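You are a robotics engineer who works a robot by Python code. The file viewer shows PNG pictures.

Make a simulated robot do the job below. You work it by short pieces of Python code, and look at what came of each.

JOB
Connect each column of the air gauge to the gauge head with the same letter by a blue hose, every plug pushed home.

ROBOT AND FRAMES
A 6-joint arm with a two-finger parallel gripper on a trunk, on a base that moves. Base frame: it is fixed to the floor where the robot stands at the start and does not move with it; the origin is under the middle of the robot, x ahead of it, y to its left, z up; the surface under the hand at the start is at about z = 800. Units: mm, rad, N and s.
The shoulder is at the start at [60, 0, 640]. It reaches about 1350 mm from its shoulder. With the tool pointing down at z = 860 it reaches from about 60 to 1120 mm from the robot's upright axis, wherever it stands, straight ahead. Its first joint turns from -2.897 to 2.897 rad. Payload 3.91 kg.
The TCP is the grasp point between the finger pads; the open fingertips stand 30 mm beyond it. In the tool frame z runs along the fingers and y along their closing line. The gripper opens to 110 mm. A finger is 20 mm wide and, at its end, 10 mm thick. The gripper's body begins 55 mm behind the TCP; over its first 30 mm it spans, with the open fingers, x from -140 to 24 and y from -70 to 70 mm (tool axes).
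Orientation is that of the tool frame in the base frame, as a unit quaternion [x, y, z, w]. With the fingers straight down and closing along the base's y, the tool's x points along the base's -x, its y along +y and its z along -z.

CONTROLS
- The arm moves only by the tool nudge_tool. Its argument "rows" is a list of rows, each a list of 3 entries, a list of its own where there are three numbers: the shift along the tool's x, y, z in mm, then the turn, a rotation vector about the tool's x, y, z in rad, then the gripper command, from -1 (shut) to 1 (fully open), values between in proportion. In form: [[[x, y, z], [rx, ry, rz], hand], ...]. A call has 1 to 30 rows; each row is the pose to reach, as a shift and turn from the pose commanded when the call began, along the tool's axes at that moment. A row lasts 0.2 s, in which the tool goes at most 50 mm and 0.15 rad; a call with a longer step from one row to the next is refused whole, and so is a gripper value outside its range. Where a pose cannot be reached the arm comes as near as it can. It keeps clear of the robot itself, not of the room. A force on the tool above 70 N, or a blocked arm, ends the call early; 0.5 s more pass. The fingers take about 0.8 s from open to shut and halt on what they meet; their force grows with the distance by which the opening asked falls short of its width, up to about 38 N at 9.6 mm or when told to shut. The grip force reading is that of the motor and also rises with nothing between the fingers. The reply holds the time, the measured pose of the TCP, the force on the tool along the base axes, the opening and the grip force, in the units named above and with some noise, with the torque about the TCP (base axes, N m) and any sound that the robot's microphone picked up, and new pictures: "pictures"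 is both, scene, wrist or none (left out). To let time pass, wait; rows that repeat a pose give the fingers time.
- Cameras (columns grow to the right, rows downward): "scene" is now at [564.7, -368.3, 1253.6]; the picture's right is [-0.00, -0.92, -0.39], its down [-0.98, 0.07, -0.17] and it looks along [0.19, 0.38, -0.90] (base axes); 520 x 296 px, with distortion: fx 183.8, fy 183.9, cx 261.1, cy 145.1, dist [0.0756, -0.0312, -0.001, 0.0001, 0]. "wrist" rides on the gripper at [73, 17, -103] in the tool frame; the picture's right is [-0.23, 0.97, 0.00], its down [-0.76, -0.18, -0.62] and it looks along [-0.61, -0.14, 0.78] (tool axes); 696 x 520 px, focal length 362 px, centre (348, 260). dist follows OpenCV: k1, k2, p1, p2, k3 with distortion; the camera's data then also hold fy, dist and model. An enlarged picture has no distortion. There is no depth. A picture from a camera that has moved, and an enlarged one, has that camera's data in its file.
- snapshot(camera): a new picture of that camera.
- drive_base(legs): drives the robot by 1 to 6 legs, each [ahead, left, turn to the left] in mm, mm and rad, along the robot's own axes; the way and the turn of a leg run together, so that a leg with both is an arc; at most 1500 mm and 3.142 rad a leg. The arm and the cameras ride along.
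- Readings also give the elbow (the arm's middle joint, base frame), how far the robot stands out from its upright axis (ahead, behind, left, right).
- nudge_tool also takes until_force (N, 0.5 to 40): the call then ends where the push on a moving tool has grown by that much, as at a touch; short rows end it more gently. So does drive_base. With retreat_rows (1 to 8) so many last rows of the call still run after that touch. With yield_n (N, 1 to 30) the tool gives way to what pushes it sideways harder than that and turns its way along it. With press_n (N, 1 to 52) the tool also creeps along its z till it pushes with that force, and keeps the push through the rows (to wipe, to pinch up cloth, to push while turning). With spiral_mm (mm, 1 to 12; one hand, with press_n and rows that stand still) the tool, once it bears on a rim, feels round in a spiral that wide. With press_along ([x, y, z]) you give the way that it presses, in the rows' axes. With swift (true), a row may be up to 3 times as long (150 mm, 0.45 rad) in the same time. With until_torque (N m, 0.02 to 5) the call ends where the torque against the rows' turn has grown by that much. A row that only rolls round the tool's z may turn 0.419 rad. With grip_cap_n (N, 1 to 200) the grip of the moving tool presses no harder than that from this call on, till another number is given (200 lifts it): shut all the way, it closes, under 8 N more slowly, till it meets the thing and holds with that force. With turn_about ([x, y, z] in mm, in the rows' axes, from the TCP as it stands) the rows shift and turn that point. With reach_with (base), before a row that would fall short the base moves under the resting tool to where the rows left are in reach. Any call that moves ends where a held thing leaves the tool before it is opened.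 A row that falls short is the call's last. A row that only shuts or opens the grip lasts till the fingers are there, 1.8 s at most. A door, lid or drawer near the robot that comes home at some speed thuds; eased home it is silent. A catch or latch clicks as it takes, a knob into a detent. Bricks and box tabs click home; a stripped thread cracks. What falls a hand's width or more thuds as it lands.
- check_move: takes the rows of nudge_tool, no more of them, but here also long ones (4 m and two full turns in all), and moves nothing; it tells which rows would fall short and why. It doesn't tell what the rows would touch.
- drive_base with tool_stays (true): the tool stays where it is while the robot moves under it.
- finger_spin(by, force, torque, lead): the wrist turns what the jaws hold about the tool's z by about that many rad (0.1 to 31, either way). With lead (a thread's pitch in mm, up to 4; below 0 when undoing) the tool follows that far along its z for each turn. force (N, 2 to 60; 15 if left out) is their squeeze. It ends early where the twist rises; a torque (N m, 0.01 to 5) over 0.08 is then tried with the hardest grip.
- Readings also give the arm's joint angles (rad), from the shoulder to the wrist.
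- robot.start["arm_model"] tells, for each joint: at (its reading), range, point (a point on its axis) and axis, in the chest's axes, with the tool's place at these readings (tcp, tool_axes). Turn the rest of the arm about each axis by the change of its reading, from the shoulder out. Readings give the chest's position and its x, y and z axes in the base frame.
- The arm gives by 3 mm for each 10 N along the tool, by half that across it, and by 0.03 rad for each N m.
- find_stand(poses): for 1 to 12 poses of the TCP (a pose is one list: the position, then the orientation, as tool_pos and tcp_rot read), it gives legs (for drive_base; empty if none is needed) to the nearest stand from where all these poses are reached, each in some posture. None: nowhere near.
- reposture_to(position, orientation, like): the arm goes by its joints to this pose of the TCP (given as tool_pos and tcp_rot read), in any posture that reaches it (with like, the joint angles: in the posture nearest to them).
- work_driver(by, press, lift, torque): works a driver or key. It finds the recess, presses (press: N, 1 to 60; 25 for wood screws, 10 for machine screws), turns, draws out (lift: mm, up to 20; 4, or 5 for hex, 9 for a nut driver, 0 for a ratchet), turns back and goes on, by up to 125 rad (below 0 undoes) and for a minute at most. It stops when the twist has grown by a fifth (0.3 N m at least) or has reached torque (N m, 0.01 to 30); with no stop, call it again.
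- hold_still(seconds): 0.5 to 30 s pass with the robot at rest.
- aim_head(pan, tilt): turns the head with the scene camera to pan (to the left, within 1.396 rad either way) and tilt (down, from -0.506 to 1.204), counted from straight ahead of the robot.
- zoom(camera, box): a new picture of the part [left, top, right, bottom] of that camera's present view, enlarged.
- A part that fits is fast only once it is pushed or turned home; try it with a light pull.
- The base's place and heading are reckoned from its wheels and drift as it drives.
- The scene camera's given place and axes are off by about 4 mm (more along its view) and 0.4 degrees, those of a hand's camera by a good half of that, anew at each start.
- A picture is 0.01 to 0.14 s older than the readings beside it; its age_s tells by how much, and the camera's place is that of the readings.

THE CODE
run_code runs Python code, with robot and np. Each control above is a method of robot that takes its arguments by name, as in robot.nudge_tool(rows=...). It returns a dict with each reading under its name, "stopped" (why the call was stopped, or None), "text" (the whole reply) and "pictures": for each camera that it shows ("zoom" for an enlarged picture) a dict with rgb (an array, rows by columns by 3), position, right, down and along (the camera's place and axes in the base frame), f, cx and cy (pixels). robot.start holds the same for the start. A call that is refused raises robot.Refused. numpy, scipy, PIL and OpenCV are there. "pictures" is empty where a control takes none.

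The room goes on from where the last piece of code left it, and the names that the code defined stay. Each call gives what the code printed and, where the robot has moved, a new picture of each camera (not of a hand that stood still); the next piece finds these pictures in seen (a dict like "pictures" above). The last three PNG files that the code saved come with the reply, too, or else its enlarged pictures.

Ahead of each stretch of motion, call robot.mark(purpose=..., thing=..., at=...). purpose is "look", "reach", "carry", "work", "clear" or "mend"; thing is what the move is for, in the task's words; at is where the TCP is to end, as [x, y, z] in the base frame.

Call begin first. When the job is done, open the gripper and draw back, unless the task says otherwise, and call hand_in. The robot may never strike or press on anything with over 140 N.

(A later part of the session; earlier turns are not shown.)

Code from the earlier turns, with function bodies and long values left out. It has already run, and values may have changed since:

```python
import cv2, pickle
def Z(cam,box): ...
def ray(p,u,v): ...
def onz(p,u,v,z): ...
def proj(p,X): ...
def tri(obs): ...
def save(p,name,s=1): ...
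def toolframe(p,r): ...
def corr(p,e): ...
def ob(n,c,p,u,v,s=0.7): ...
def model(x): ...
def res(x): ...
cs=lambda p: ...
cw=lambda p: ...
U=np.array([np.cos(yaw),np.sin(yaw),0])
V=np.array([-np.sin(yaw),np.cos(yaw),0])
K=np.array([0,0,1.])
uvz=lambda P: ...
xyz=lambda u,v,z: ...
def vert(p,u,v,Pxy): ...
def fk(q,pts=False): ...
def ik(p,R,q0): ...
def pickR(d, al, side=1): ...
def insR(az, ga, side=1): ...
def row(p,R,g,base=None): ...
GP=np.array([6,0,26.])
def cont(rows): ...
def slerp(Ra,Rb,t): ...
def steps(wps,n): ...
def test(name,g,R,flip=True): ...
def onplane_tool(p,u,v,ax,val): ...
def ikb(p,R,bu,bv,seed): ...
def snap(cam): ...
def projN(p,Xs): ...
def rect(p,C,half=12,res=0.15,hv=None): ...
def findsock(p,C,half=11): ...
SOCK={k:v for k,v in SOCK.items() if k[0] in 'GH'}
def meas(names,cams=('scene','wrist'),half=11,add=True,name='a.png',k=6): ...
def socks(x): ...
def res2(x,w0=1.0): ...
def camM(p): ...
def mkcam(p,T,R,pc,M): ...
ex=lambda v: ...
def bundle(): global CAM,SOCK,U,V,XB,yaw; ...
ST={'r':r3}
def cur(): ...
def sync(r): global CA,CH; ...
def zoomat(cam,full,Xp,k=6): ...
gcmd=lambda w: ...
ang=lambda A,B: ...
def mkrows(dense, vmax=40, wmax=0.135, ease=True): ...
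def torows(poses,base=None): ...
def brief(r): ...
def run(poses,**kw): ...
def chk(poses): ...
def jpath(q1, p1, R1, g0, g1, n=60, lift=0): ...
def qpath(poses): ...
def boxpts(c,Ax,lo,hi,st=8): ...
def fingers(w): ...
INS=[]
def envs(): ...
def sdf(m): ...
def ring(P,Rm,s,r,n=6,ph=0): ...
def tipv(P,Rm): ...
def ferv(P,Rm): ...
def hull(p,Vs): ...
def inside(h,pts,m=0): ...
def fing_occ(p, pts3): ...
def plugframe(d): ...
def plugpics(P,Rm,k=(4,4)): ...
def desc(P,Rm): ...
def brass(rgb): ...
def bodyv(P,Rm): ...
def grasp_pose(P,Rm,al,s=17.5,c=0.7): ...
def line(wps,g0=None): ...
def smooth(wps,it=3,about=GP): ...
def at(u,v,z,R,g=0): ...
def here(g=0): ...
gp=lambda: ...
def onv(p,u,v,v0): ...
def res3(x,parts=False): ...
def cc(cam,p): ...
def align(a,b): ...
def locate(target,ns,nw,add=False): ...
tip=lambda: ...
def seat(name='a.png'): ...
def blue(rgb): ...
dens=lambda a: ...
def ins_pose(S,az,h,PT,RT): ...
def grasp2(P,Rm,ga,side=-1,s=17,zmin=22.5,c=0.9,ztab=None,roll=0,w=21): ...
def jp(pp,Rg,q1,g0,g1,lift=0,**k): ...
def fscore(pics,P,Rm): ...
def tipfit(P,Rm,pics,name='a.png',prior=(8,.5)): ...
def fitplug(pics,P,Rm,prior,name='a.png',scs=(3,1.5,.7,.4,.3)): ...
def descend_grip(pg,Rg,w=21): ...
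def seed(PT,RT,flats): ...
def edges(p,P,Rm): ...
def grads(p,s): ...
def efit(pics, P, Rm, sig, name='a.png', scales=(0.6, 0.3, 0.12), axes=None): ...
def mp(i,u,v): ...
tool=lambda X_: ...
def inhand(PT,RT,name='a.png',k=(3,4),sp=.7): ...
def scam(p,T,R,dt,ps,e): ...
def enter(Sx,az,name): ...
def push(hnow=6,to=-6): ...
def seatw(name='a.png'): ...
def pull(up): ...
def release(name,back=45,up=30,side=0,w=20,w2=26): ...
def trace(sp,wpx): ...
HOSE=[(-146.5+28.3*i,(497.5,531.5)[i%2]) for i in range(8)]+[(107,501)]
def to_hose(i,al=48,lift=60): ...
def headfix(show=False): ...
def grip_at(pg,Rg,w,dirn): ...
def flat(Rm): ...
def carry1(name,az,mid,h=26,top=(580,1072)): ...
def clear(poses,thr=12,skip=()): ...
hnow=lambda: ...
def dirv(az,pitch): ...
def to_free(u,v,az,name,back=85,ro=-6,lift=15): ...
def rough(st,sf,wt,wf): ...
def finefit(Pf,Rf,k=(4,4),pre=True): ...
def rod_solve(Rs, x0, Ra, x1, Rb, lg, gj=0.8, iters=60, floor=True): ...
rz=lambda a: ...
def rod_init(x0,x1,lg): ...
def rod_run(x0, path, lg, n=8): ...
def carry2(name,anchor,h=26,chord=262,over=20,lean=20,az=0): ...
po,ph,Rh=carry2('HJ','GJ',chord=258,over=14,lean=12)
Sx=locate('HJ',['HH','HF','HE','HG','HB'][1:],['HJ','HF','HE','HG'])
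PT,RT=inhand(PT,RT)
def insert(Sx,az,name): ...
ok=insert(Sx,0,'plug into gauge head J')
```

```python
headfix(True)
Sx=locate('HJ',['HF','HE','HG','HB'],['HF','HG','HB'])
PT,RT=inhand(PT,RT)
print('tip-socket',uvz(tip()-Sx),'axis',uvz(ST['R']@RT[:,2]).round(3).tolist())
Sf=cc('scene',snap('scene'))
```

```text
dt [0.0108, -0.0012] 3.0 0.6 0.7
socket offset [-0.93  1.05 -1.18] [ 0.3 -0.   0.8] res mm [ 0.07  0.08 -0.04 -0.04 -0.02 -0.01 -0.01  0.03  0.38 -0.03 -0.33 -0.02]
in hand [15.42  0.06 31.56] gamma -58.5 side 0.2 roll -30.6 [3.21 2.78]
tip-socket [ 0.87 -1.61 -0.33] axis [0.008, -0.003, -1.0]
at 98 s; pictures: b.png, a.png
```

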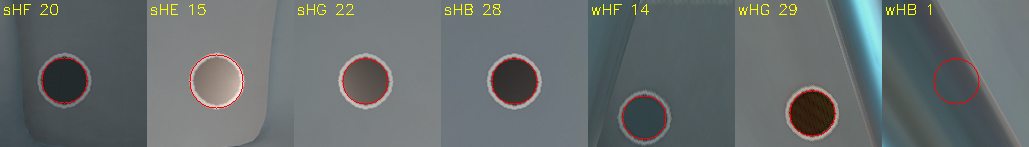

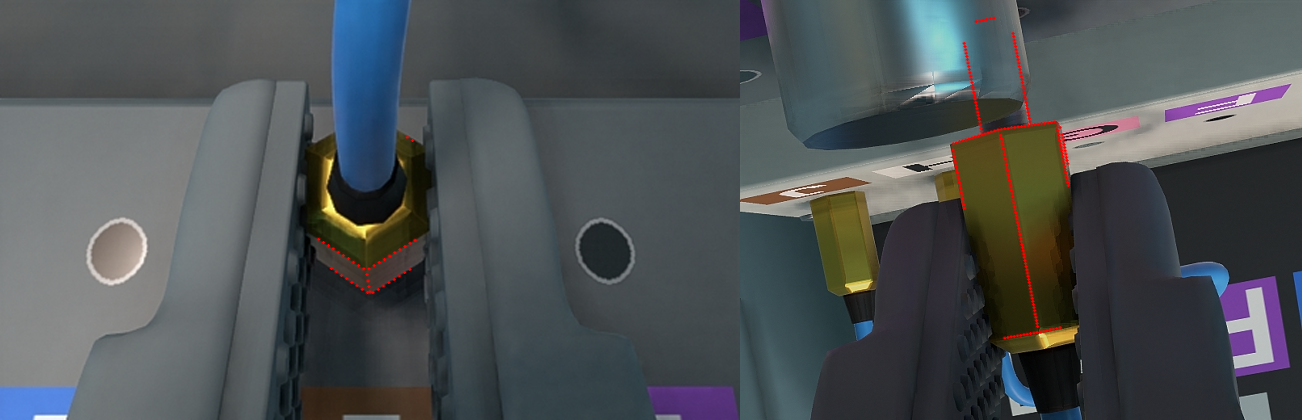

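```python
def measure(name,ns,nw,fit=True,sp=.7):
    global Sx,PT,RT
    headfix();Sx=locate(name,ns,nw)
    if fit: PT,RT=inhand(PT,RT,sp=sp)
    e=uvz(tip()-Sx);print('tip-socket',e,'axis',uvz(ST['R']@RT[:,2]).round(3).tolist());return e
def center(az,h=15.5):
    p0,R=ins_pose(Sx,az,h,PT,RT);dz=(ST['T']-p0)[2]
    po=mkrows(line([(p0+K*min(max(dz,0)*.3,2),R,0),(p0,R,0)],0),vmax=6)
    return run(po)
robot.mark(purpose='mend',thing='plug into gauge head J',at=ins_pose(Sx,0,0,PT,RT)[0].round().tolist())
p0,R_=ins_pose(Sx,0,15.8,PT,RT)
r=run([(ST['T']+2*K,ST['R'],0),(p0,R_,0)])
e=measure('HJ',['HF','HE','HG','HB'],['HF','HG'],fit=False)
```

```text
uvz [ 564.9 -403.8  879.7] F [ 0.   1.2 -0.4] M [-0.05  0.01  0.  ] w 11.6 gf 37.8 q [1.213, 0.194, 0.0, 1.878, 1.194, 1.03, -1.874] so [498.0, 305.0, 305.0, 688.0] stop None
   >> joints allow a turn about the tool's z of: [4.887, -1.047]
socket offset [-0.27 -0.94 -0.72] [-2.   0.2  1.6] res mm [ 0.08  0.06  0.01  0.03 -0.02 -0.08 -0.07  0.01  0.28 -0.06 -0.54 -0.04]
tip-socket [-0.02  0.76  0.85] axis [-0.005, -0.003, -1.0]
at 98 s; pictures: scene, wrist, b.png
```

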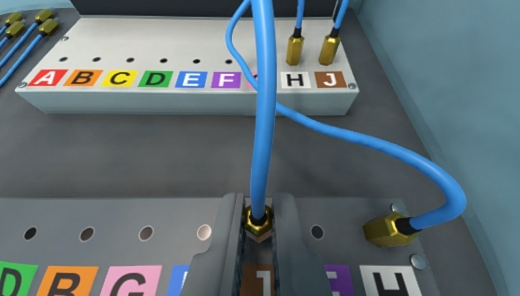

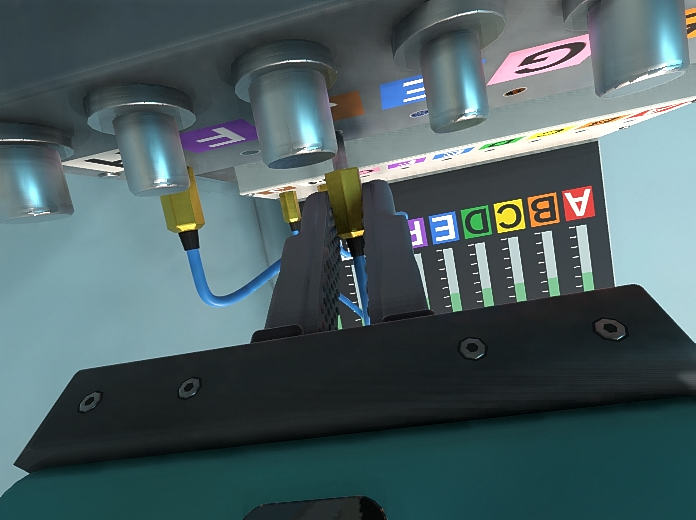

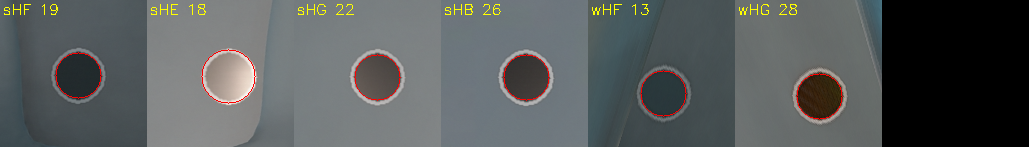

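```python
def insert(name,gain=0.5):
    T_=ST['T'].copy();R_=ST['R'].copy();h0=(T_+R_@PT-Sx)[2];e=(Sx-tip())*[1,1,0]*gain
    robot.mark(purpose='work',thing=name,at=(T_-K*h0).round().tolist())
    hs=[h for h in (h0-3,h0-6,h0-9) if h>18.5]+[h for h in (17.5,15.5,13.5,11,8.5,6) if h<h0-.8]
    r=run([(T_+e+K*(h-h0),R_,0) for h in hs],until_force=11)
    h=(ST['T']+ST['R']@PT-Sx)[2];print('h',round(h,1))
    if h>10: print('NOT ENTERED');seatw();return False
    r=push(h if r['stopped'] else 6,-6);h=(ST['T']+ST['R']@PT-Sx)[2];print('h',round(h,1));seatw()
    return 'snap' in r['text']
ok=insert('plug into gauge head J',0.3);print(ok)
```

```text
uvz [ 564.4 -405.   873.1] F [ 0.  -2.9  2.1] M [-0.16 -0.1  -0.05] w 11.6 gf 37.4 q [1.215, 0.199, 0.0, 1.89, 1.208, 1.023, -1.897] so [498.0, 305.0, 305.0, 689.0] stop None
   >> joints allow a turn about the tool's z of: [4.887, -1.047]
h 8.3
uvz [ 565.4 -403.2  863.8] F [-0.  -1.2 11.3] M [-0.05 -0.19 -0.01] w 11.6 gf 38.2 q [1.215, 0.206, 0.0, 1.895, 1.22, 1.021, -1.913] so [498.0, 305.0, 305.0, 690.0] stop None
   >> joints allow a turn about the tool's z of: [4.887, -1.047]
   >> heard: snap
moved [ 0.94  1.86 -9.3 ]
h -0.9
True
at 101 s; pictures: scene, wrist, a.png
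```

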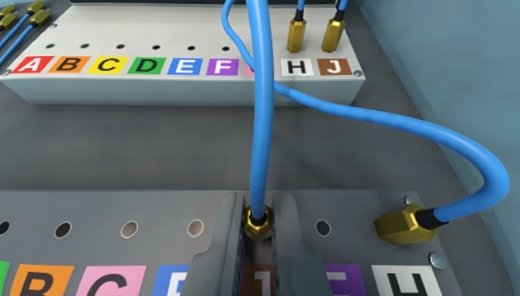

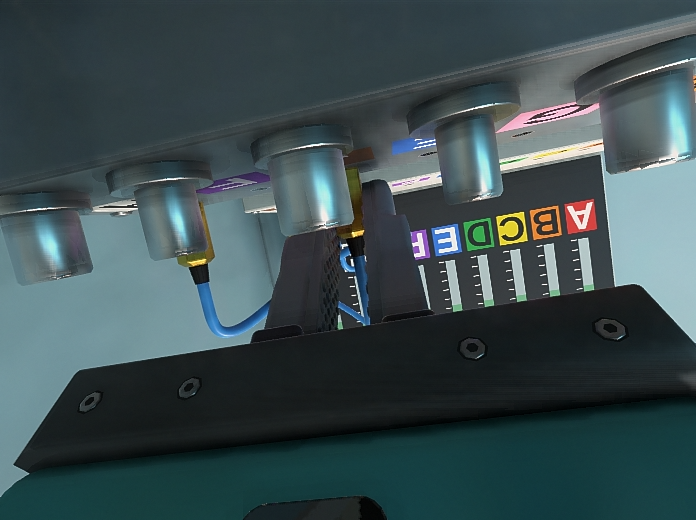

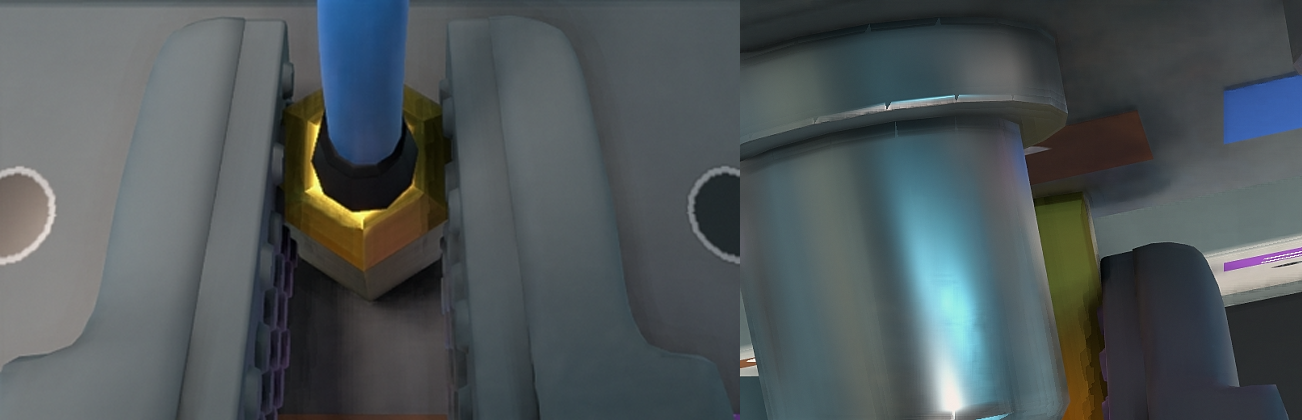

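```python
def finish(key,name,stiff,**k):
    f=ST['r']['wrist_force'][2];r,m=pull(float(np.clip((f+4)/stiff,4,9)))
    if m<1.5 and r['wrist_force'][2]<-0.8:
        INS.append(key);r=release(name,**k);return True
    print('pull inconclusive');return False
finish('HJ','plug in gauge head J',2.4,up=60,side=40,w=19,w2=23)
```

```text
uvz [ 565.5 -403.3  863.8] F [ 0.1  0.6 -0.1] M [ 0.03 -0.03  0.02] w 11.6 gf 38.4 q [1.215, 0.206, 0.0, 1.894, 1.213, 1.023, -1.906] so [498.0, 305.0, 305.0, 690.0] stop None
   >> joints allow a turn about the tool's z of: [4.887, -1.047]
rose 0.0
pull inconclusive
at 102 s; pictures: scene, wrist
```

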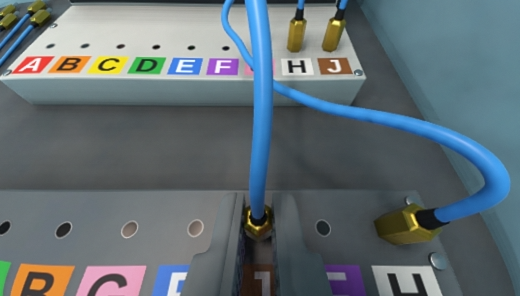

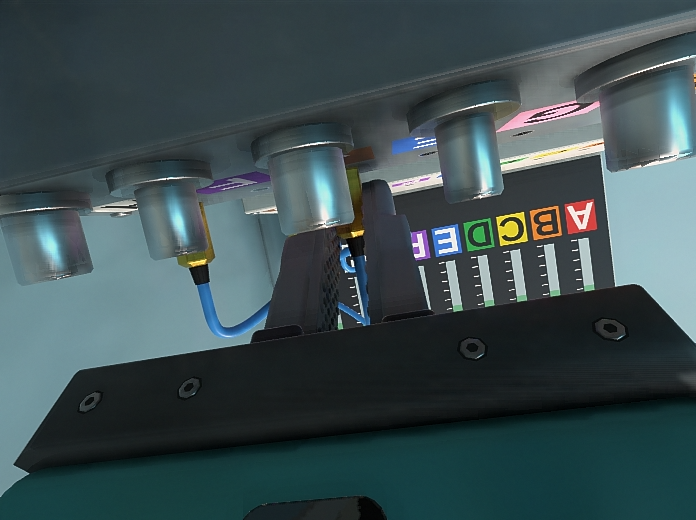

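```python
def finish(key,name,up_=8,**k):
    r,m=pull(up_)
    if m<2 and r['wrist_force'][2]<-1.0:
        INS.append(key);r=release(name,**k);return True
    print('pull inconclusive');return False
T_=ST['T'].copy();r=run([(T_+2*K,ST['R'],0)]*2);print('rose',(ST['T']-T_)[2])
if r['wrist_force'][2]<-1: INS.append('HJ');r=release('plug in gauge head J',up=60,side=40,w=19,w2=23)
```

```text
uvz [ 565.8 -403.3  864.1] F [ 0.   0.4 -7. ] M [-0.04  0.14  0.01] w 11.6 gf 38.1 q [1.213, 0.204, 0.0, 1.892, 1.203, 1.021, -1.899] so [498.0, 305.0, 305.0, 690.0] stop None
   >> joints allow a turn about the tool's z of: [4.887, -1.047]
rose 0.3000000000000682
uvz [ 506.3 -364.1  965.7] F [ 0.1 -0.9  0.5] M [ 0.01  0.   -0.02] w 22.9 gf 0.0 q [1.283, 0.054, 0.0, 1.883, 1.112, 1.143, -1.761] so [439.0, 305.0, 305.0, 643.0] stop None
   >> joints allow a turn about the tool's z of: [4.712, -1.222]
at 105 s; pictures: scene, wrist
```

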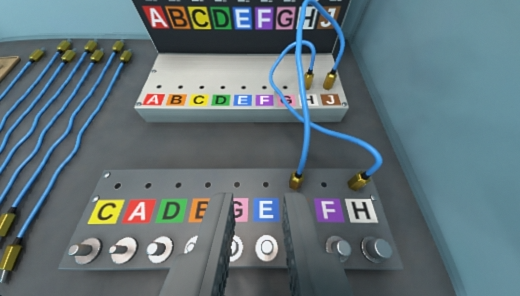

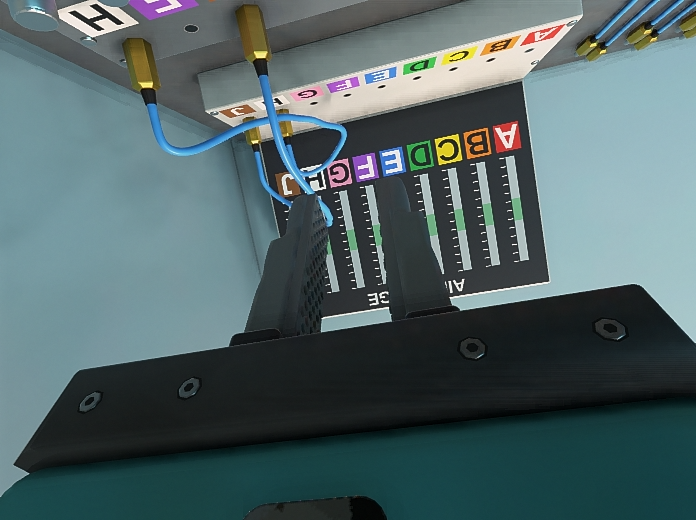

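```python
headfix(True)
d1=Z('scene',[250,0,400,200]);d2=Z('wrist',[120,40,400,250])
save(np.hstack([cv2.resize(d1['rgb'],(1040,590)),cv2.resize(d2['rgb'],(790,590))]),'a.png')
Wf=cc('wrist',snap('wrist'));Sf=cc('scene',snap('scene'))
print(trace([(311,66),(314,52),(308,44),(296,43),(283,53),(273,68),(274,84),(287,104),(302,118),(325,131),(350,139),(372,150),(379,162)],[(288,140),(292,155),(298,168),(312,172),(330,162),(342,145),(343,129),(325,123),(300,118),(270,119),(245,126),(215,141),(185,152),(163,146),(153,120)]))
print(trace([(302,165),(306,140),(305,110),(300,75),(299,40),(304,10)],[(264,80),(272,115),(283,148),(296,175),(310,192),(325,205),(331,220)]))
```

```text
dt [0.0102, -0.001] 2.5 0.7 0.83
[[837.0, -463.0, 813.0, 0.1], [932.0, -489.0, 784.0, 0.2], [776.0, -432.0, 891.0, 0.1], [778.0, -415.0, 892.0, 0.1], [859.0, -408.0, 827.0, 0.1], [769.0, -383.0, 859.0, 0.0], [690.0, -380.0, 894.0, 0.1], [681.0, -398.0, 869.0, 0.0], [618.0, -402.0, 915.0, 0.1], [632.0, -436.0, 877.0, 0.2], [614.0, -454.0, 887.0, 0.2], [598.0, -468.0, 893.0, 0.1], [590.0, -475.0, 885.0, 0.0]]
[[571.0, -396.0, 916.0, 0.0], [602.0, -406.0, 904.0, 0.0], [621.0, -403.0, 923.0, 0.0], [653.0, -400.0, 934.0, 0.0], [693.0, -402.0, 943.0, 0.0], [779.0, -419.0, 932.0, 0.0]]
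at 105 s; pictures: a.png
```

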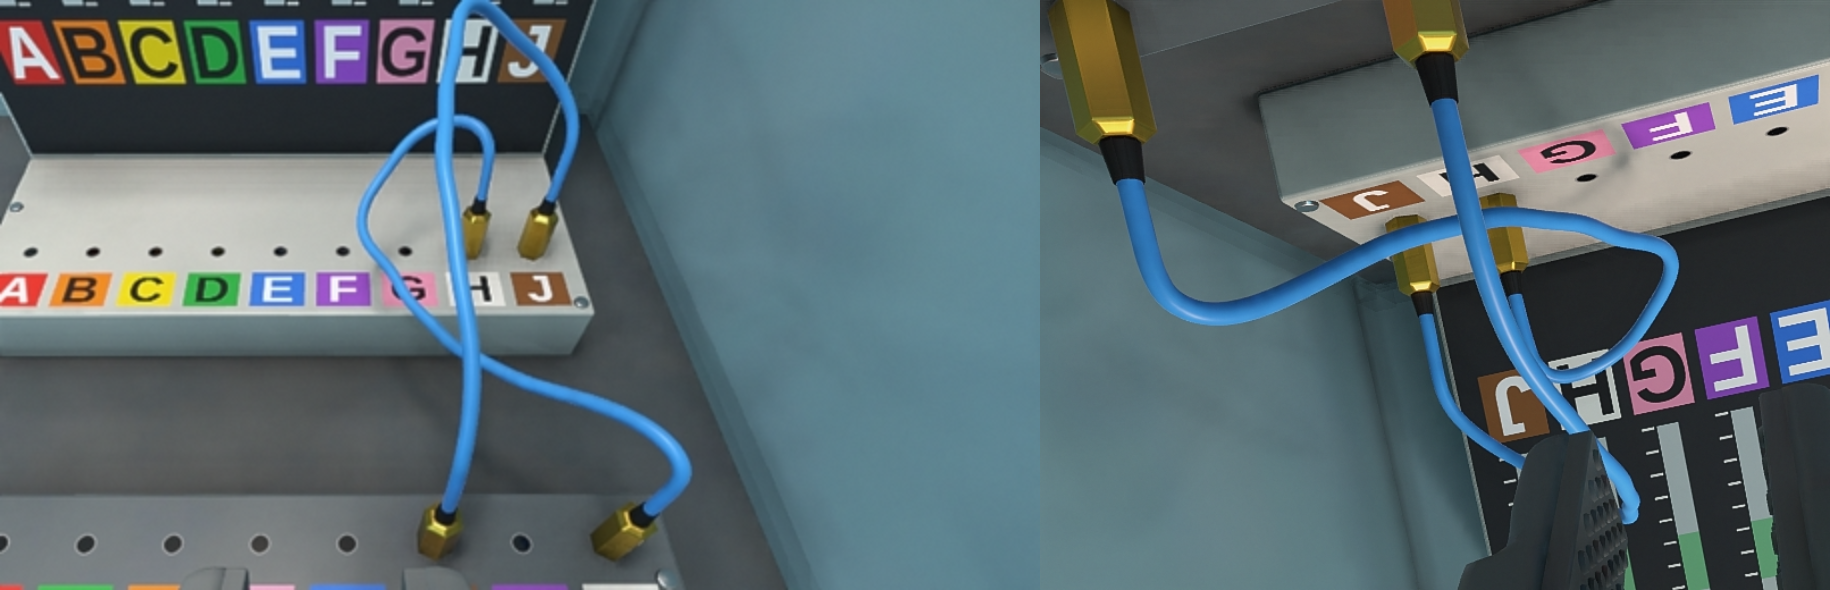

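```python
def pick_hose(i,al=48,lift=60):
    global PT,RT
    P,Rm=to_hose(i,al,lift);v,u=HOSE[i];e=uvz(P)-[u,v,806]
    if np.abs(e).max()>5 or abs(Rm[2,2])>.06: print('check the fit',e);return False
    Pm=P-17.5*Rm[:,2];Rm=flat(Rm);P=Pm+17.5*Rm[:,2]
    pg,Rg=grasp_pose(P,Rm,al,s=17.8,c=1.0);r=grip_at(pg,Rg,23,-K)
    PT,RT=seed(Rg.T@(P-pg),Rg.T@Rm,r['grip_width']<12.4);return 11<r['grip_width']<14.5
print(pick_hose(2))
```

```text
clearance: {}
31 rows: every row is in reach
uvz [529.4 -89.6 867.6] F [ 0.4 -0.1  0.4] M [-0.01  0.04  0.  ] w 22.9 gf 0.2 q [0.534, 0.093, 0.0, 1.974, -0.4, 1.812, 2.658] so [651.0, 305.0, 305.0, 371.0] stop None
   >> joints allow a turn about the tool's z of: [0.0, -5.411]
dt [0.0016, 0.0016] 2.3 0.6 0.9
plug front [498.1  -89.08 807.63] az 180.0 pitch 0.8 roll -1.6
plug front [498.23 -88.97 807.54] az 179.7 pitch 0.2 roll 1.8
[2.91 2.96]
uvz [530.8 -89.3 828.1] F [-0.8  0.6  2.2] M [ 0.04 -0.01 -0.03] w 13.2 gf 38.1 q [0.534, 0.124, 0.0, 2.012, -0.387, 1.752, 2.693] so [653.0, 305.0, 305.0, 370.0] stop None
   >> mean force: [-0.58, 0.46, 0.89]
   >> joints allow a turn about the tool's z of: [0.175, -5.585]
True
at 114 s; pictures: scene, wrist, a.png
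```

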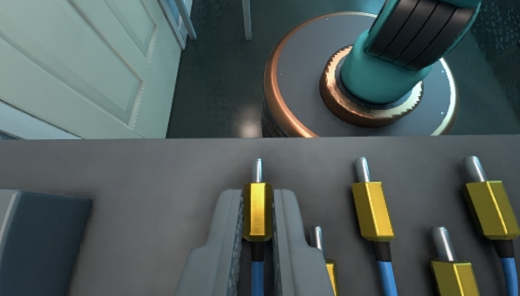

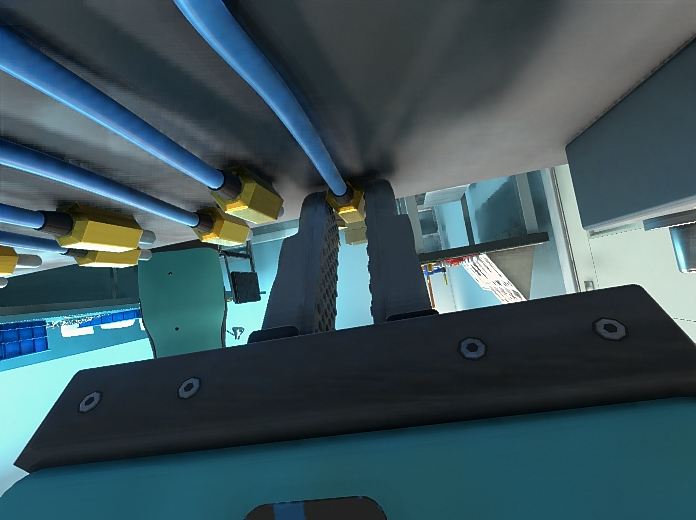

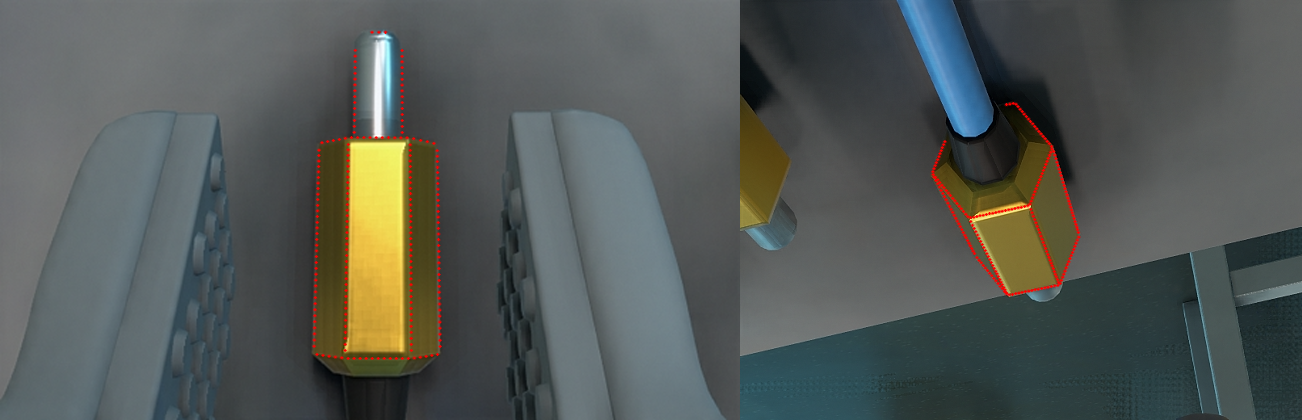

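```python
def carry_gauge(name,az,label,zpass=935,h=24,top=(578,1072)):
    v=uvz(SOCK[name])[1];v0=gp()[1]-25
    mid=[(615,v0+(v-v0)*.35,1040,.4),(700,v+85,975,1),(748,v+50,zpass+3,1),(748,v,zpass,1),(748,v,zpass-35,1)]
    po,ph,Rh=carry1(name,az,mid,h,top)
    robot.mark(purpose='carry',thing=label,at=(ph-K*h).round().tolist())
    return run(po)
r=carry_gauge('GG',-25,'third blue hose to column G')
e=measure('GG',['GG','GF','GE'],['GF','GE','GD'],sp=1.2)
```

```text
clearance: {'fing-gbase': (4.4, 33), 'fing-plugGH': (9.2, 33)}
34 rows: every row is in reach
uvz [ 727.6 -393.2  894.2] F [-0.6 -0.3  0. ] M [-0.02  0.05  0.  ] w 13.2 gf 38.5 q [0.894, 0.232, 0.0, 1.709, 0.559, 0.592, 2.302] so [663.0, 305.0, 305.0, 655.0] stop None
   >> joints allow a turn about the tool's z of: [0.698, -5.236]
socket offset [-1.05 -0.05 -1.1 ] [-1.6  0.2  0.8] res mm [ 0.   -0.04 -0.21  0.   -0.03  0.09 -0.14  0.02]
in hand [-5.59  0.08 38.26] gamma 43.1 side 0.1 roll -0.3 [2.89 3.5 ]
tip-socket [-0.21  1.43 13.3 ] axis [-0.021, -0.001, -1.0]
at 122 s; pictures: scene, wrist, b.png, a.png
```

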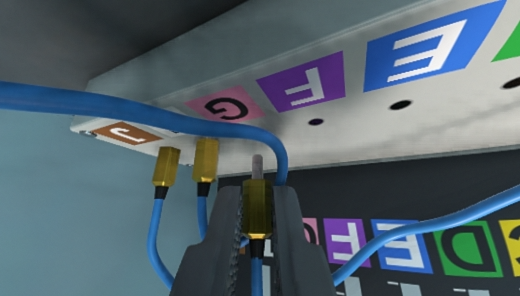

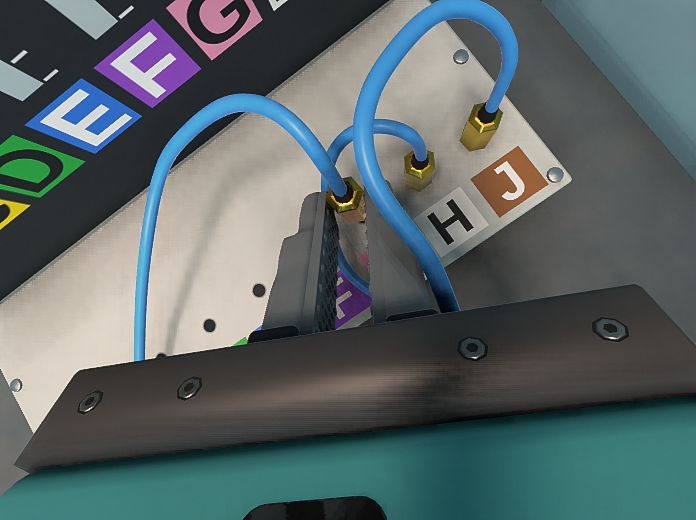

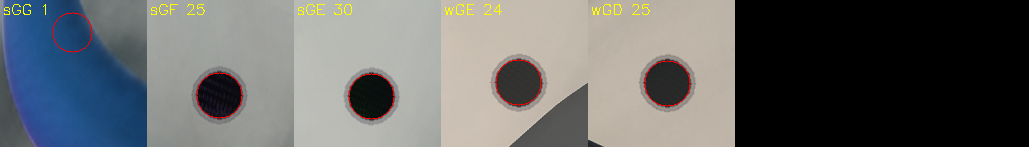

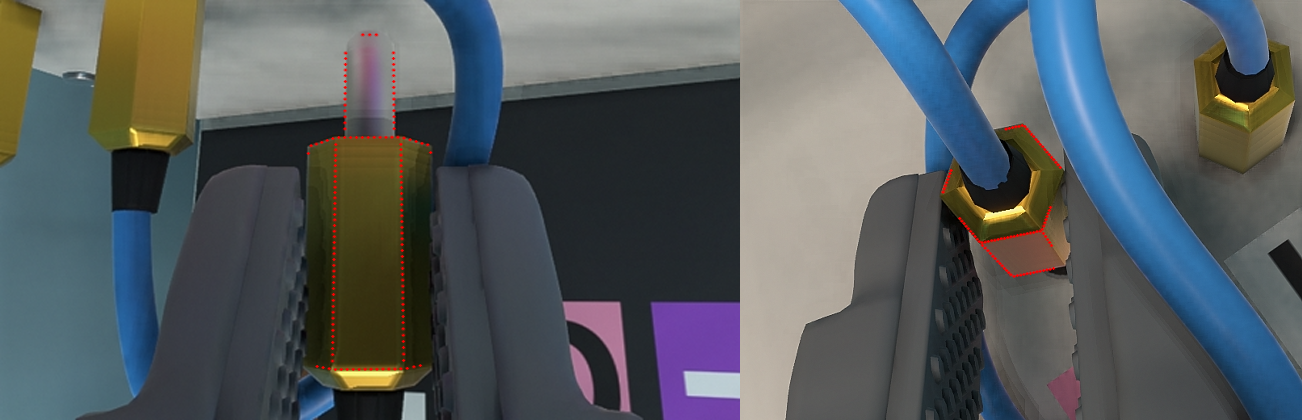

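```python
Wf=cc('wrist',snap('wrist'));Sf=cc('scene',snap('scene'))
hd=ST['R'][:,2]*[1,1,0];hd/=np.linalg.norm(hd);lf=np.cross(K,hd)
loc=lambda X_:np.array([(X_-Sx)@hd,(X_-Sx)@lf,(X_-Sx)[2]]).round(1)
d1=Z('scene',[200,110,320,178]);d2=Z('wrist',[270,110,430,310])
save(np.hstack([cv2.resize(d1['rgb'],(1040,590)),cv2.resize(d2['rgb'],(790,590))]),'a.png')
W=dens(np.array([(420,150),(412,133),(390,126),(365,128),(345,138),(333,155),(327,175),(325,200),(328,225),(340,255),(350,275),(366,291)],float))
for u,v in [(282,183),(282,170),(282,158),(277,146),(268,138),(255,133),(230,130)]:
    c=[(tri([(Sf,u,v),(Wf,a,b)])) for a,b in W];k=np.argmin([e[0] for _,e in c]);print((u,v),loc(c[k][0]),round(c[k][1][0],1),W[k].round())
print('corner',loc(ST['T']+ST['R']@[-10,-6.6,30]),loc(ST['T']+ST['R']@[10,-6.6,30]))
```

```text
(282, 183) [-6.  13.6 29.2] 0.0 [328. 225.]
(282, 170) [ 1.6 14.8 20.9] 0.0 [326. 212.]
(282, 158) [-14.6  13.1  19. ] 0.0 [336. 245.]
(277, 146) [-27.1   9.7  17.8] 0.0 [348. 271.]
(268, 138) [ 44.5   9.1 -16.4] 0.0 [337. 149.]
(255, 133) [ 55.7  -2.3 -26. ] 0.1 [356. 133.]
(230, 130) [ 55.  -25.  -28.6] 0.1 [394. 127.]
corner [-9.4  8.  30.4] [ 5.5  8.2 43.8]
at 122 s; pictures: a.png
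```

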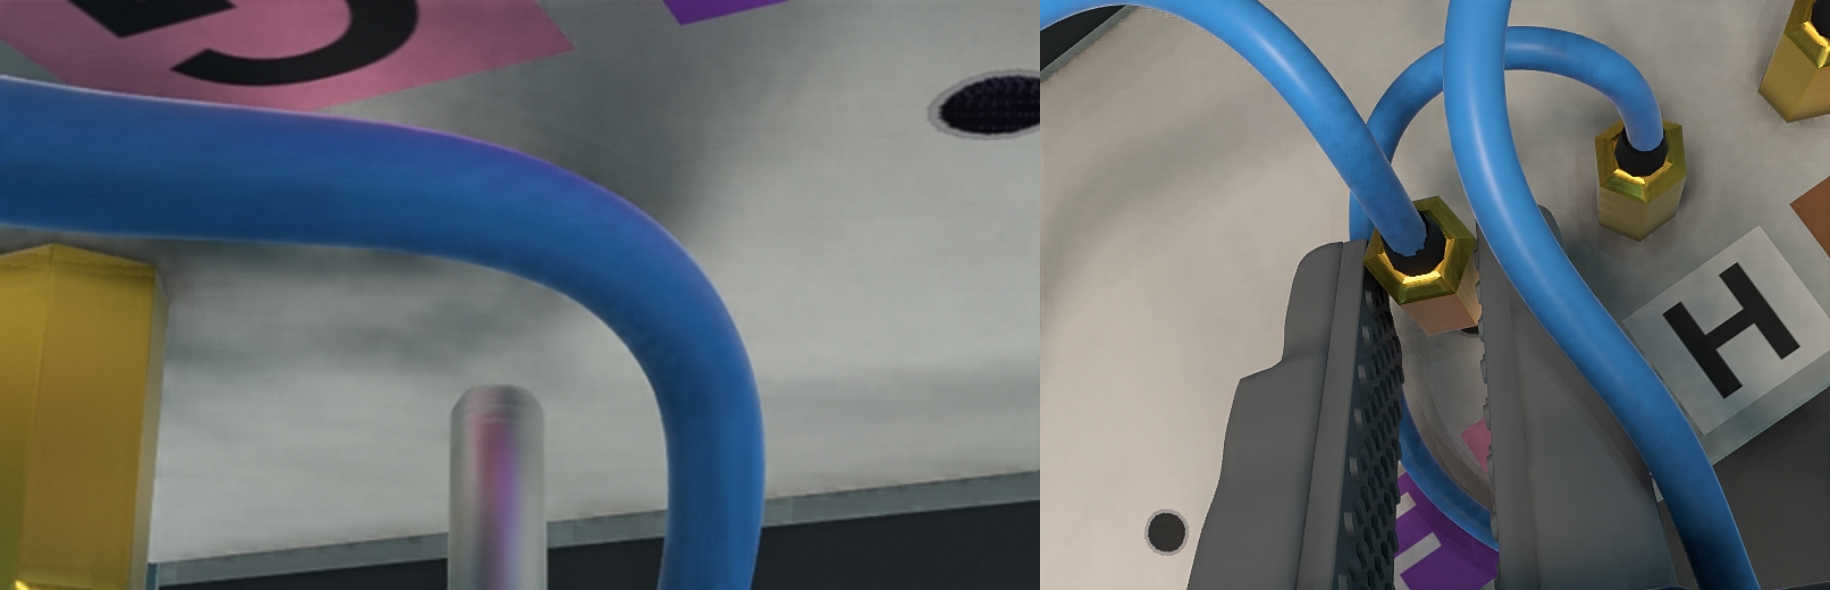

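```python
p0,R_=ins_pose(Sx,-25,0,PT,RT);h0=(ST['T']-p0)[2]
wp=[here(),(p0+K*(h0+13)+lf*1,R_,0),(p0+K*(h0+13)-lf*11,R_,0),(p0+K*17-lf*11,R_,0),(p0+K*16.5-lf*8,R_,0),(p0+K*16,R_,0)]
po=mkrows(smooth(wp,2),vmax=7);clear(po,8)
robot.mark(purpose='work',thing='hose H aside, plug over column G',at=(p0+K*16).round().tolist())
r=run(po)
e=measure('GG',['GF','GE'],['GF','GE','GD'],fit=False)
d1=Z('scene',[200,110,320,178]);d2=Z('wrist',[270,110,430,310])
save(np.hstack([cv2.resize(d1['rgb'],(740,420)),cv2.resize(d2['rgb'],(562,420))]),'a.png')
```

```text
clearance: {'head-plugHJ': (6.7, 6), 'fing-plugGH': (6.2, 6)}
uvz [ 729.2 -395.8  883.6] F [-0.7 -1.3  0.1] M [-0.02  0.03  0.02] w 13.2 gf 37.7 q [0.895, 0.239, 0.0, 1.726, 0.6, 0.564, 2.269] so [664.0, 305.0, 305.0, 657.0] stop None
   >> joints allow a turn about the tool's z of: [0.698, -5.236]
socket offset [ 0.11 -0.61 -0.12] [-1.1  0.2  0. ] res mm [-0.03 -0.02 -0.28 -0.03 -0.14  0.09 -0.09  0.06]
tip-socket [ 0.88 -0.67  2.01] axis [-0.004, 0.002, -1.0]
at 125 s; pictures: scene, wrist, b.png, a.png
```

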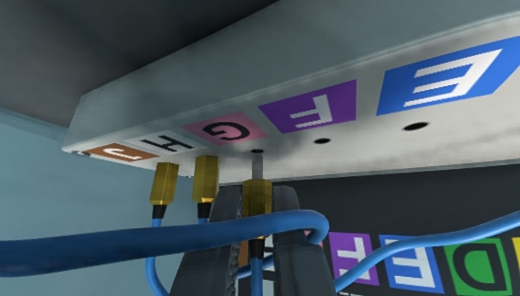

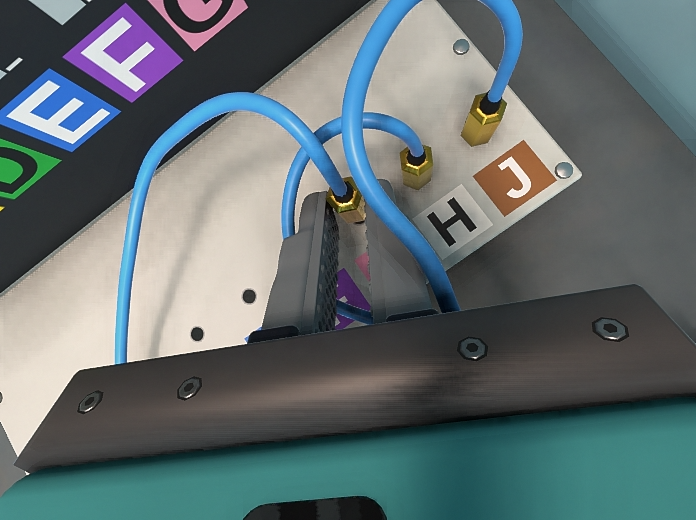

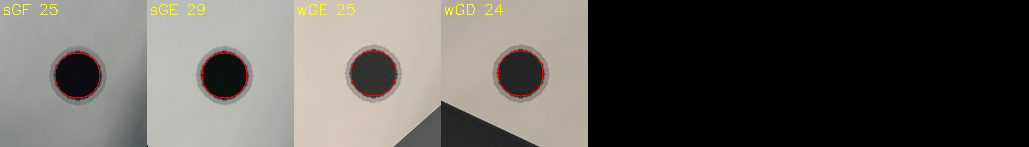

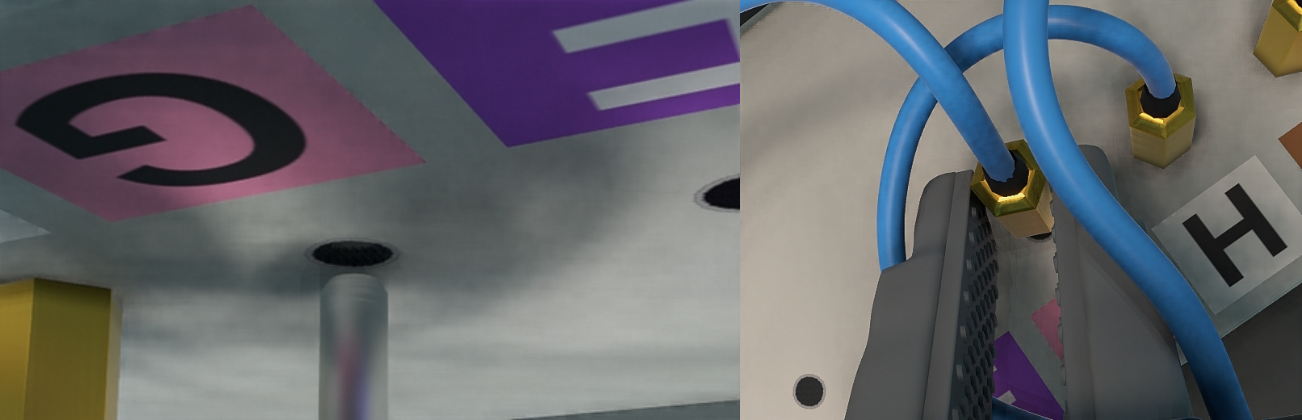

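```python
ok=insert('plug into column G',0.8);print(ok)
```

```text
uvz [ 729.2 -394.6  874.3] F [-0.6 -1.8  3.6] M [-0.08 -0.02 -0.04] w 13.2 gf 38.0 q [0.895, 0.243, 0.0, 1.74, 0.618, 0.548, 2.248] so [662.0, 305.0, 305.0, 656.0] stop None
   >> joints allow a turn about the tool's z of: [0.698, -5.236]
h 6.8
uvz [ 728.2 -394.9  866.2] F [-4.  -4.6 12.8] M [-0.17 -0.1  -0.09] w 13.2 gf 37.8 q [0.895, 0.246, 0.0, 1.754, 0.648, 0.527, 2.222] so [662.0, 305.0, 305.0, 655.0] stop None
   >> joints allow a turn about the tool's z of: [0.698, -5.236]
   >> heard: snap
moved [-0.98 -0.24 -8.1 ]
h -1.1
True
at 127 s; pictures: scene, wrist, a.png
```

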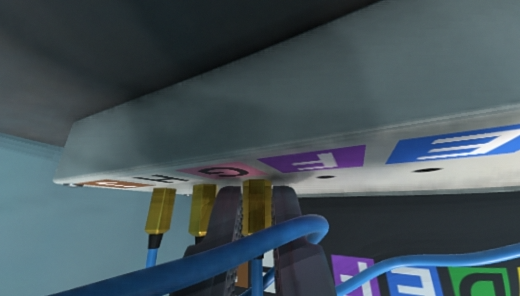

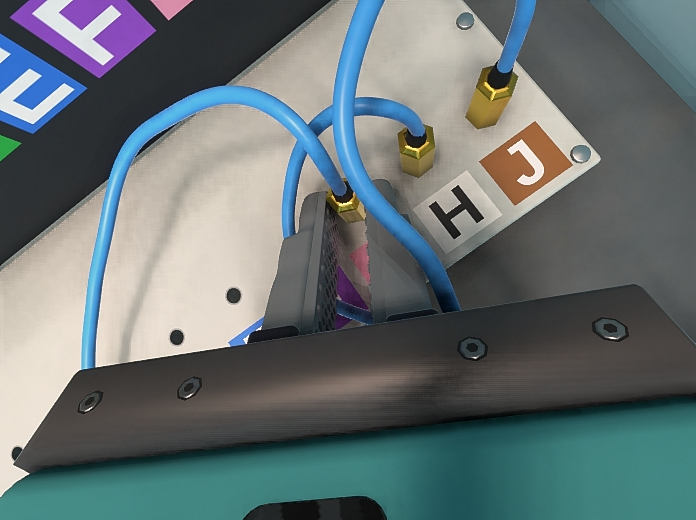

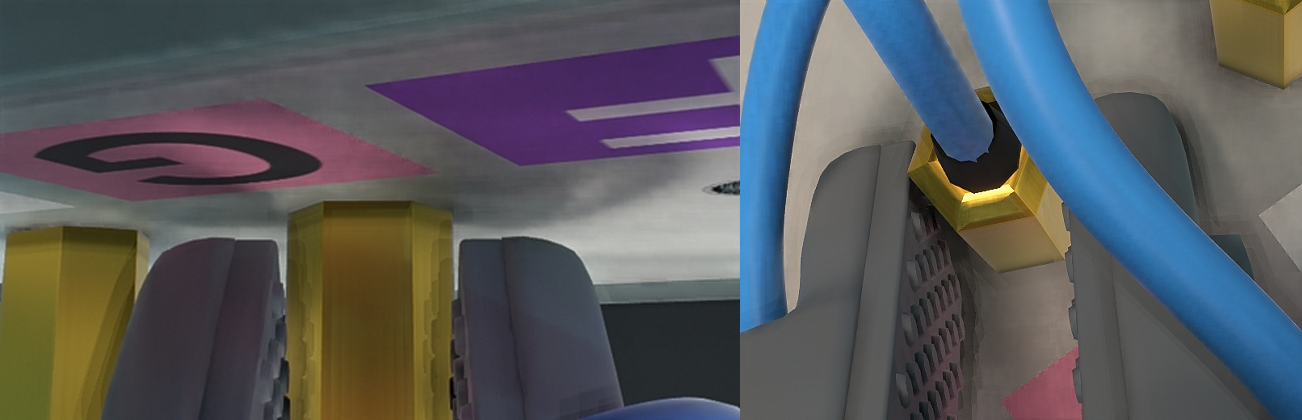

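```python
finish('GG','plug in column G',8,back=50,up=50,side=55,w=19,w2=22)
```

```text
uvz [ 728.4 -395.   866.3] F [ 0.1 -6.7 -1. ] M [-0.2   0.04 -0.12] w 13.2 gf 38.0 q [0.895, 0.244, 0.0, 1.752, 0.639, 0.532, 2.232] so [662.0, 305.0, 305.0, 656.0] stop None
   >> joints allow a turn about the tool's z of: [0.698, -5.236]
rose 0.1
pull inconclusive
at 128 s; pictures: scene, wrist
```

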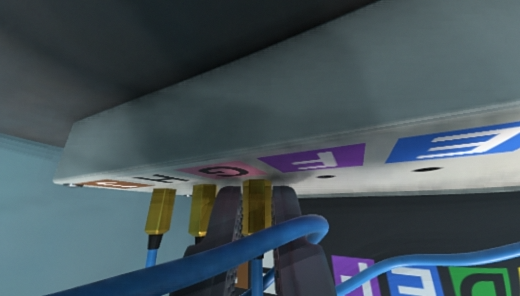

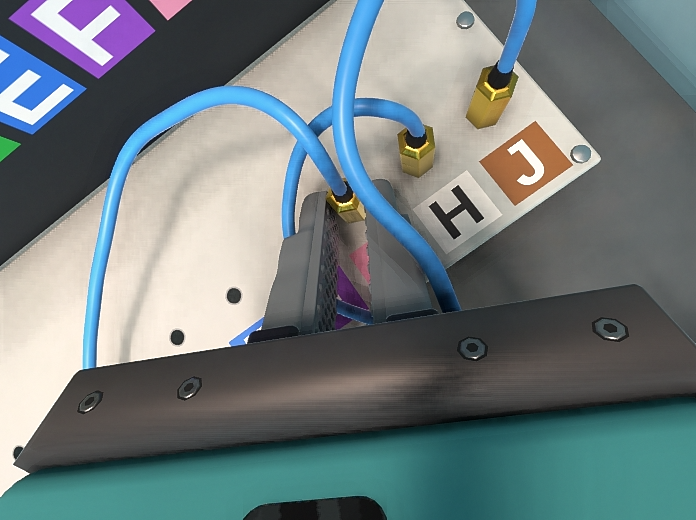

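```python
T_=ST['T'].copy();r=run([(T_+1.3*K-1.2*V,ST['R'],0)]*2);print('rose',(ST['T']-T_)[2])
if r['wrist_force'][2]<-1: INS.append('GG');r=release('plug in column G',back=50,up=50,side=55,w=19,w2=22)
```

```text
uvz [ 728.5 -395.2  866.5] F [-1.8 -3.6 -5.6] M [-0.06  0.15 -0.04] w 13.2 gf 37.8 q [0.897, 0.246, 0.0, 1.747, 0.628, 0.543, 2.241] so [662.0, 305.0, 305.0, 656.0] stop None
   >> joints allow a turn about the tool's z of: [0.698, -5.236]
rose 0.20000000000004547
uvz [ 690.5 -346.9  945.7] F [-0.  -1.3 -1.1] M [ 0.01 -0.01  0.04] w 17.8 gf 0.0 q [0.878, 0.105, 0.0, 1.778, 0.44, 0.595, 2.459] so [626.0, 305.0, 305.0, 605.0] stop stopped in row 10: the force on the tool passed its limit at 74 N (the readings are from after the stop); the commanded pose is now the measured one
   >> joints allow a turn about the tool's z of: [0.524, -5.411]
   >> heard: pop
   >> stops so far: 1, the hardest at 74 N
   >> stopped in row 10: the force on the tool passed its limit at 74 N (the readings are from after the stop); the commanded pose is now the measured one
at 132 s; hardest force stop 74 N; pictures: scene, wrist
```

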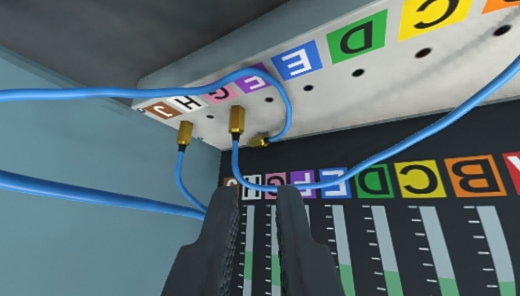

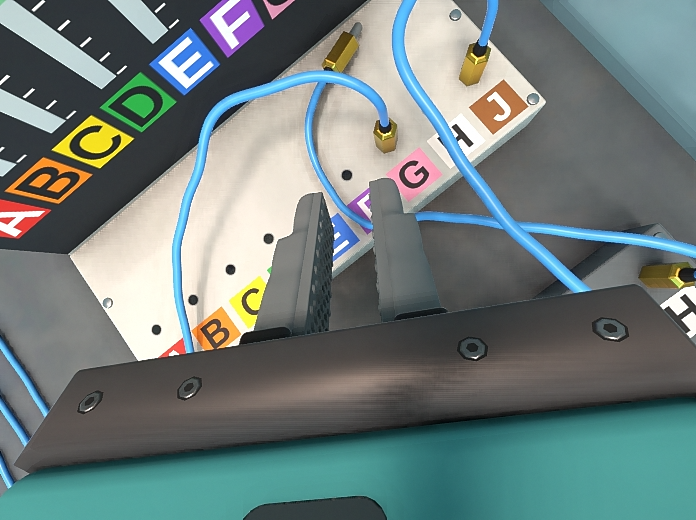

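```python
INS.remove('GH');headfix(True)
d1=Z('scene',[130,50,330,175]);d2=Z('wrist',[280,0,520,180]);d3=Z('wrist',[536,190,696,330])
save(np.hstack([cv2.resize(d1['rgb'],(1040,590)),cv2.resize(d2['rgb'],(790,590))]),'a.png');save(d3,'b.png')
Wf=cc('wrist',snap('wrist'));Sf=cc('scene',snap('scene'))
print('H',trace([(275,139),(286,125),(289,105),(280,86),(262,73),(240,74),(215,86),(180,93),(130,93),(70,93),(5,96)],[(322,82),(313,105),(310,135),(316,165),(330,192),(350,215),(372,226),(415,218),(470,220),(520,226),(580,234),(640,239),(694,247)]))
print('G',trace([(236,145),(236,170),(250,186),(280,189),(320,185),(360,167),(420,135),(470,103),(515,68)],[(385,118),(378,97),(355,82),(320,76),(280,86),(235,99),(210,120),(200,160),(186,210),(178,260),(182,310),(191,350)]))
print('J',trace([(5,182),(60,191),(120,200),(170,209),(205,217)],[(408,0),(399,40),(410,85),(440,130),(470,175),(505,222),(545,255),(585,290)]))
print('hand',gp(),'head cam',uvz(Sf['position']))
```

```text
dt [-0.007, 0.0032] 4.1 0.7 0.82
H [[725.0, -355.0, 884.0, 0.0], [779.0, -367.0, 847.0, 0.0], [775.0, -362.0, 828.0, 0.0], [736.0, -355.0, 835.0, 0.1], [715.0, -360.0, 837.0, 0.1], [704.0, -371.0, 843.0, 0.1], [696.0, -383.0, 854.0, 0.1], [683.0, -396.0, 864.0, 0.2], [666.0, -412.0, 870.0, 0.1], [649.0, -426.0, 877.0, 0.1], [633.0, -440.0, 884.0, 0.0]]
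G [[753.0, -407.0, 870.0, 0.0], [750.0, -402.0, 895.0, 0.1], [760.0, -394.0, 907.0, 0.0], [776.0, -373.0, 909.0, 0.0], [792.0, -343.0, 904.0, 0.1], [787.0, -311.0, 893.0, 0.1], [769.0, -275.0, 880.0, 0.1], [755.0, -255.0, 870.0, 0.1], [740.0, -241.0, 864.0, 0.0]]
J [[639.0, -405.0, 922.0, 0.1], [652.0, -403.0, 923.0, 0.0], [669.0, -400.0, 925.0, 0.1], [694.0, -401.0, 928.0, 0.0], [722.0, -404.0, 932.0, 0.1]]
hand [ 709.64 -357.57  930.5 ] head cam [ 625.23 -309.89  930.  ]
at 132 s; pictures: a.png, b.png
```

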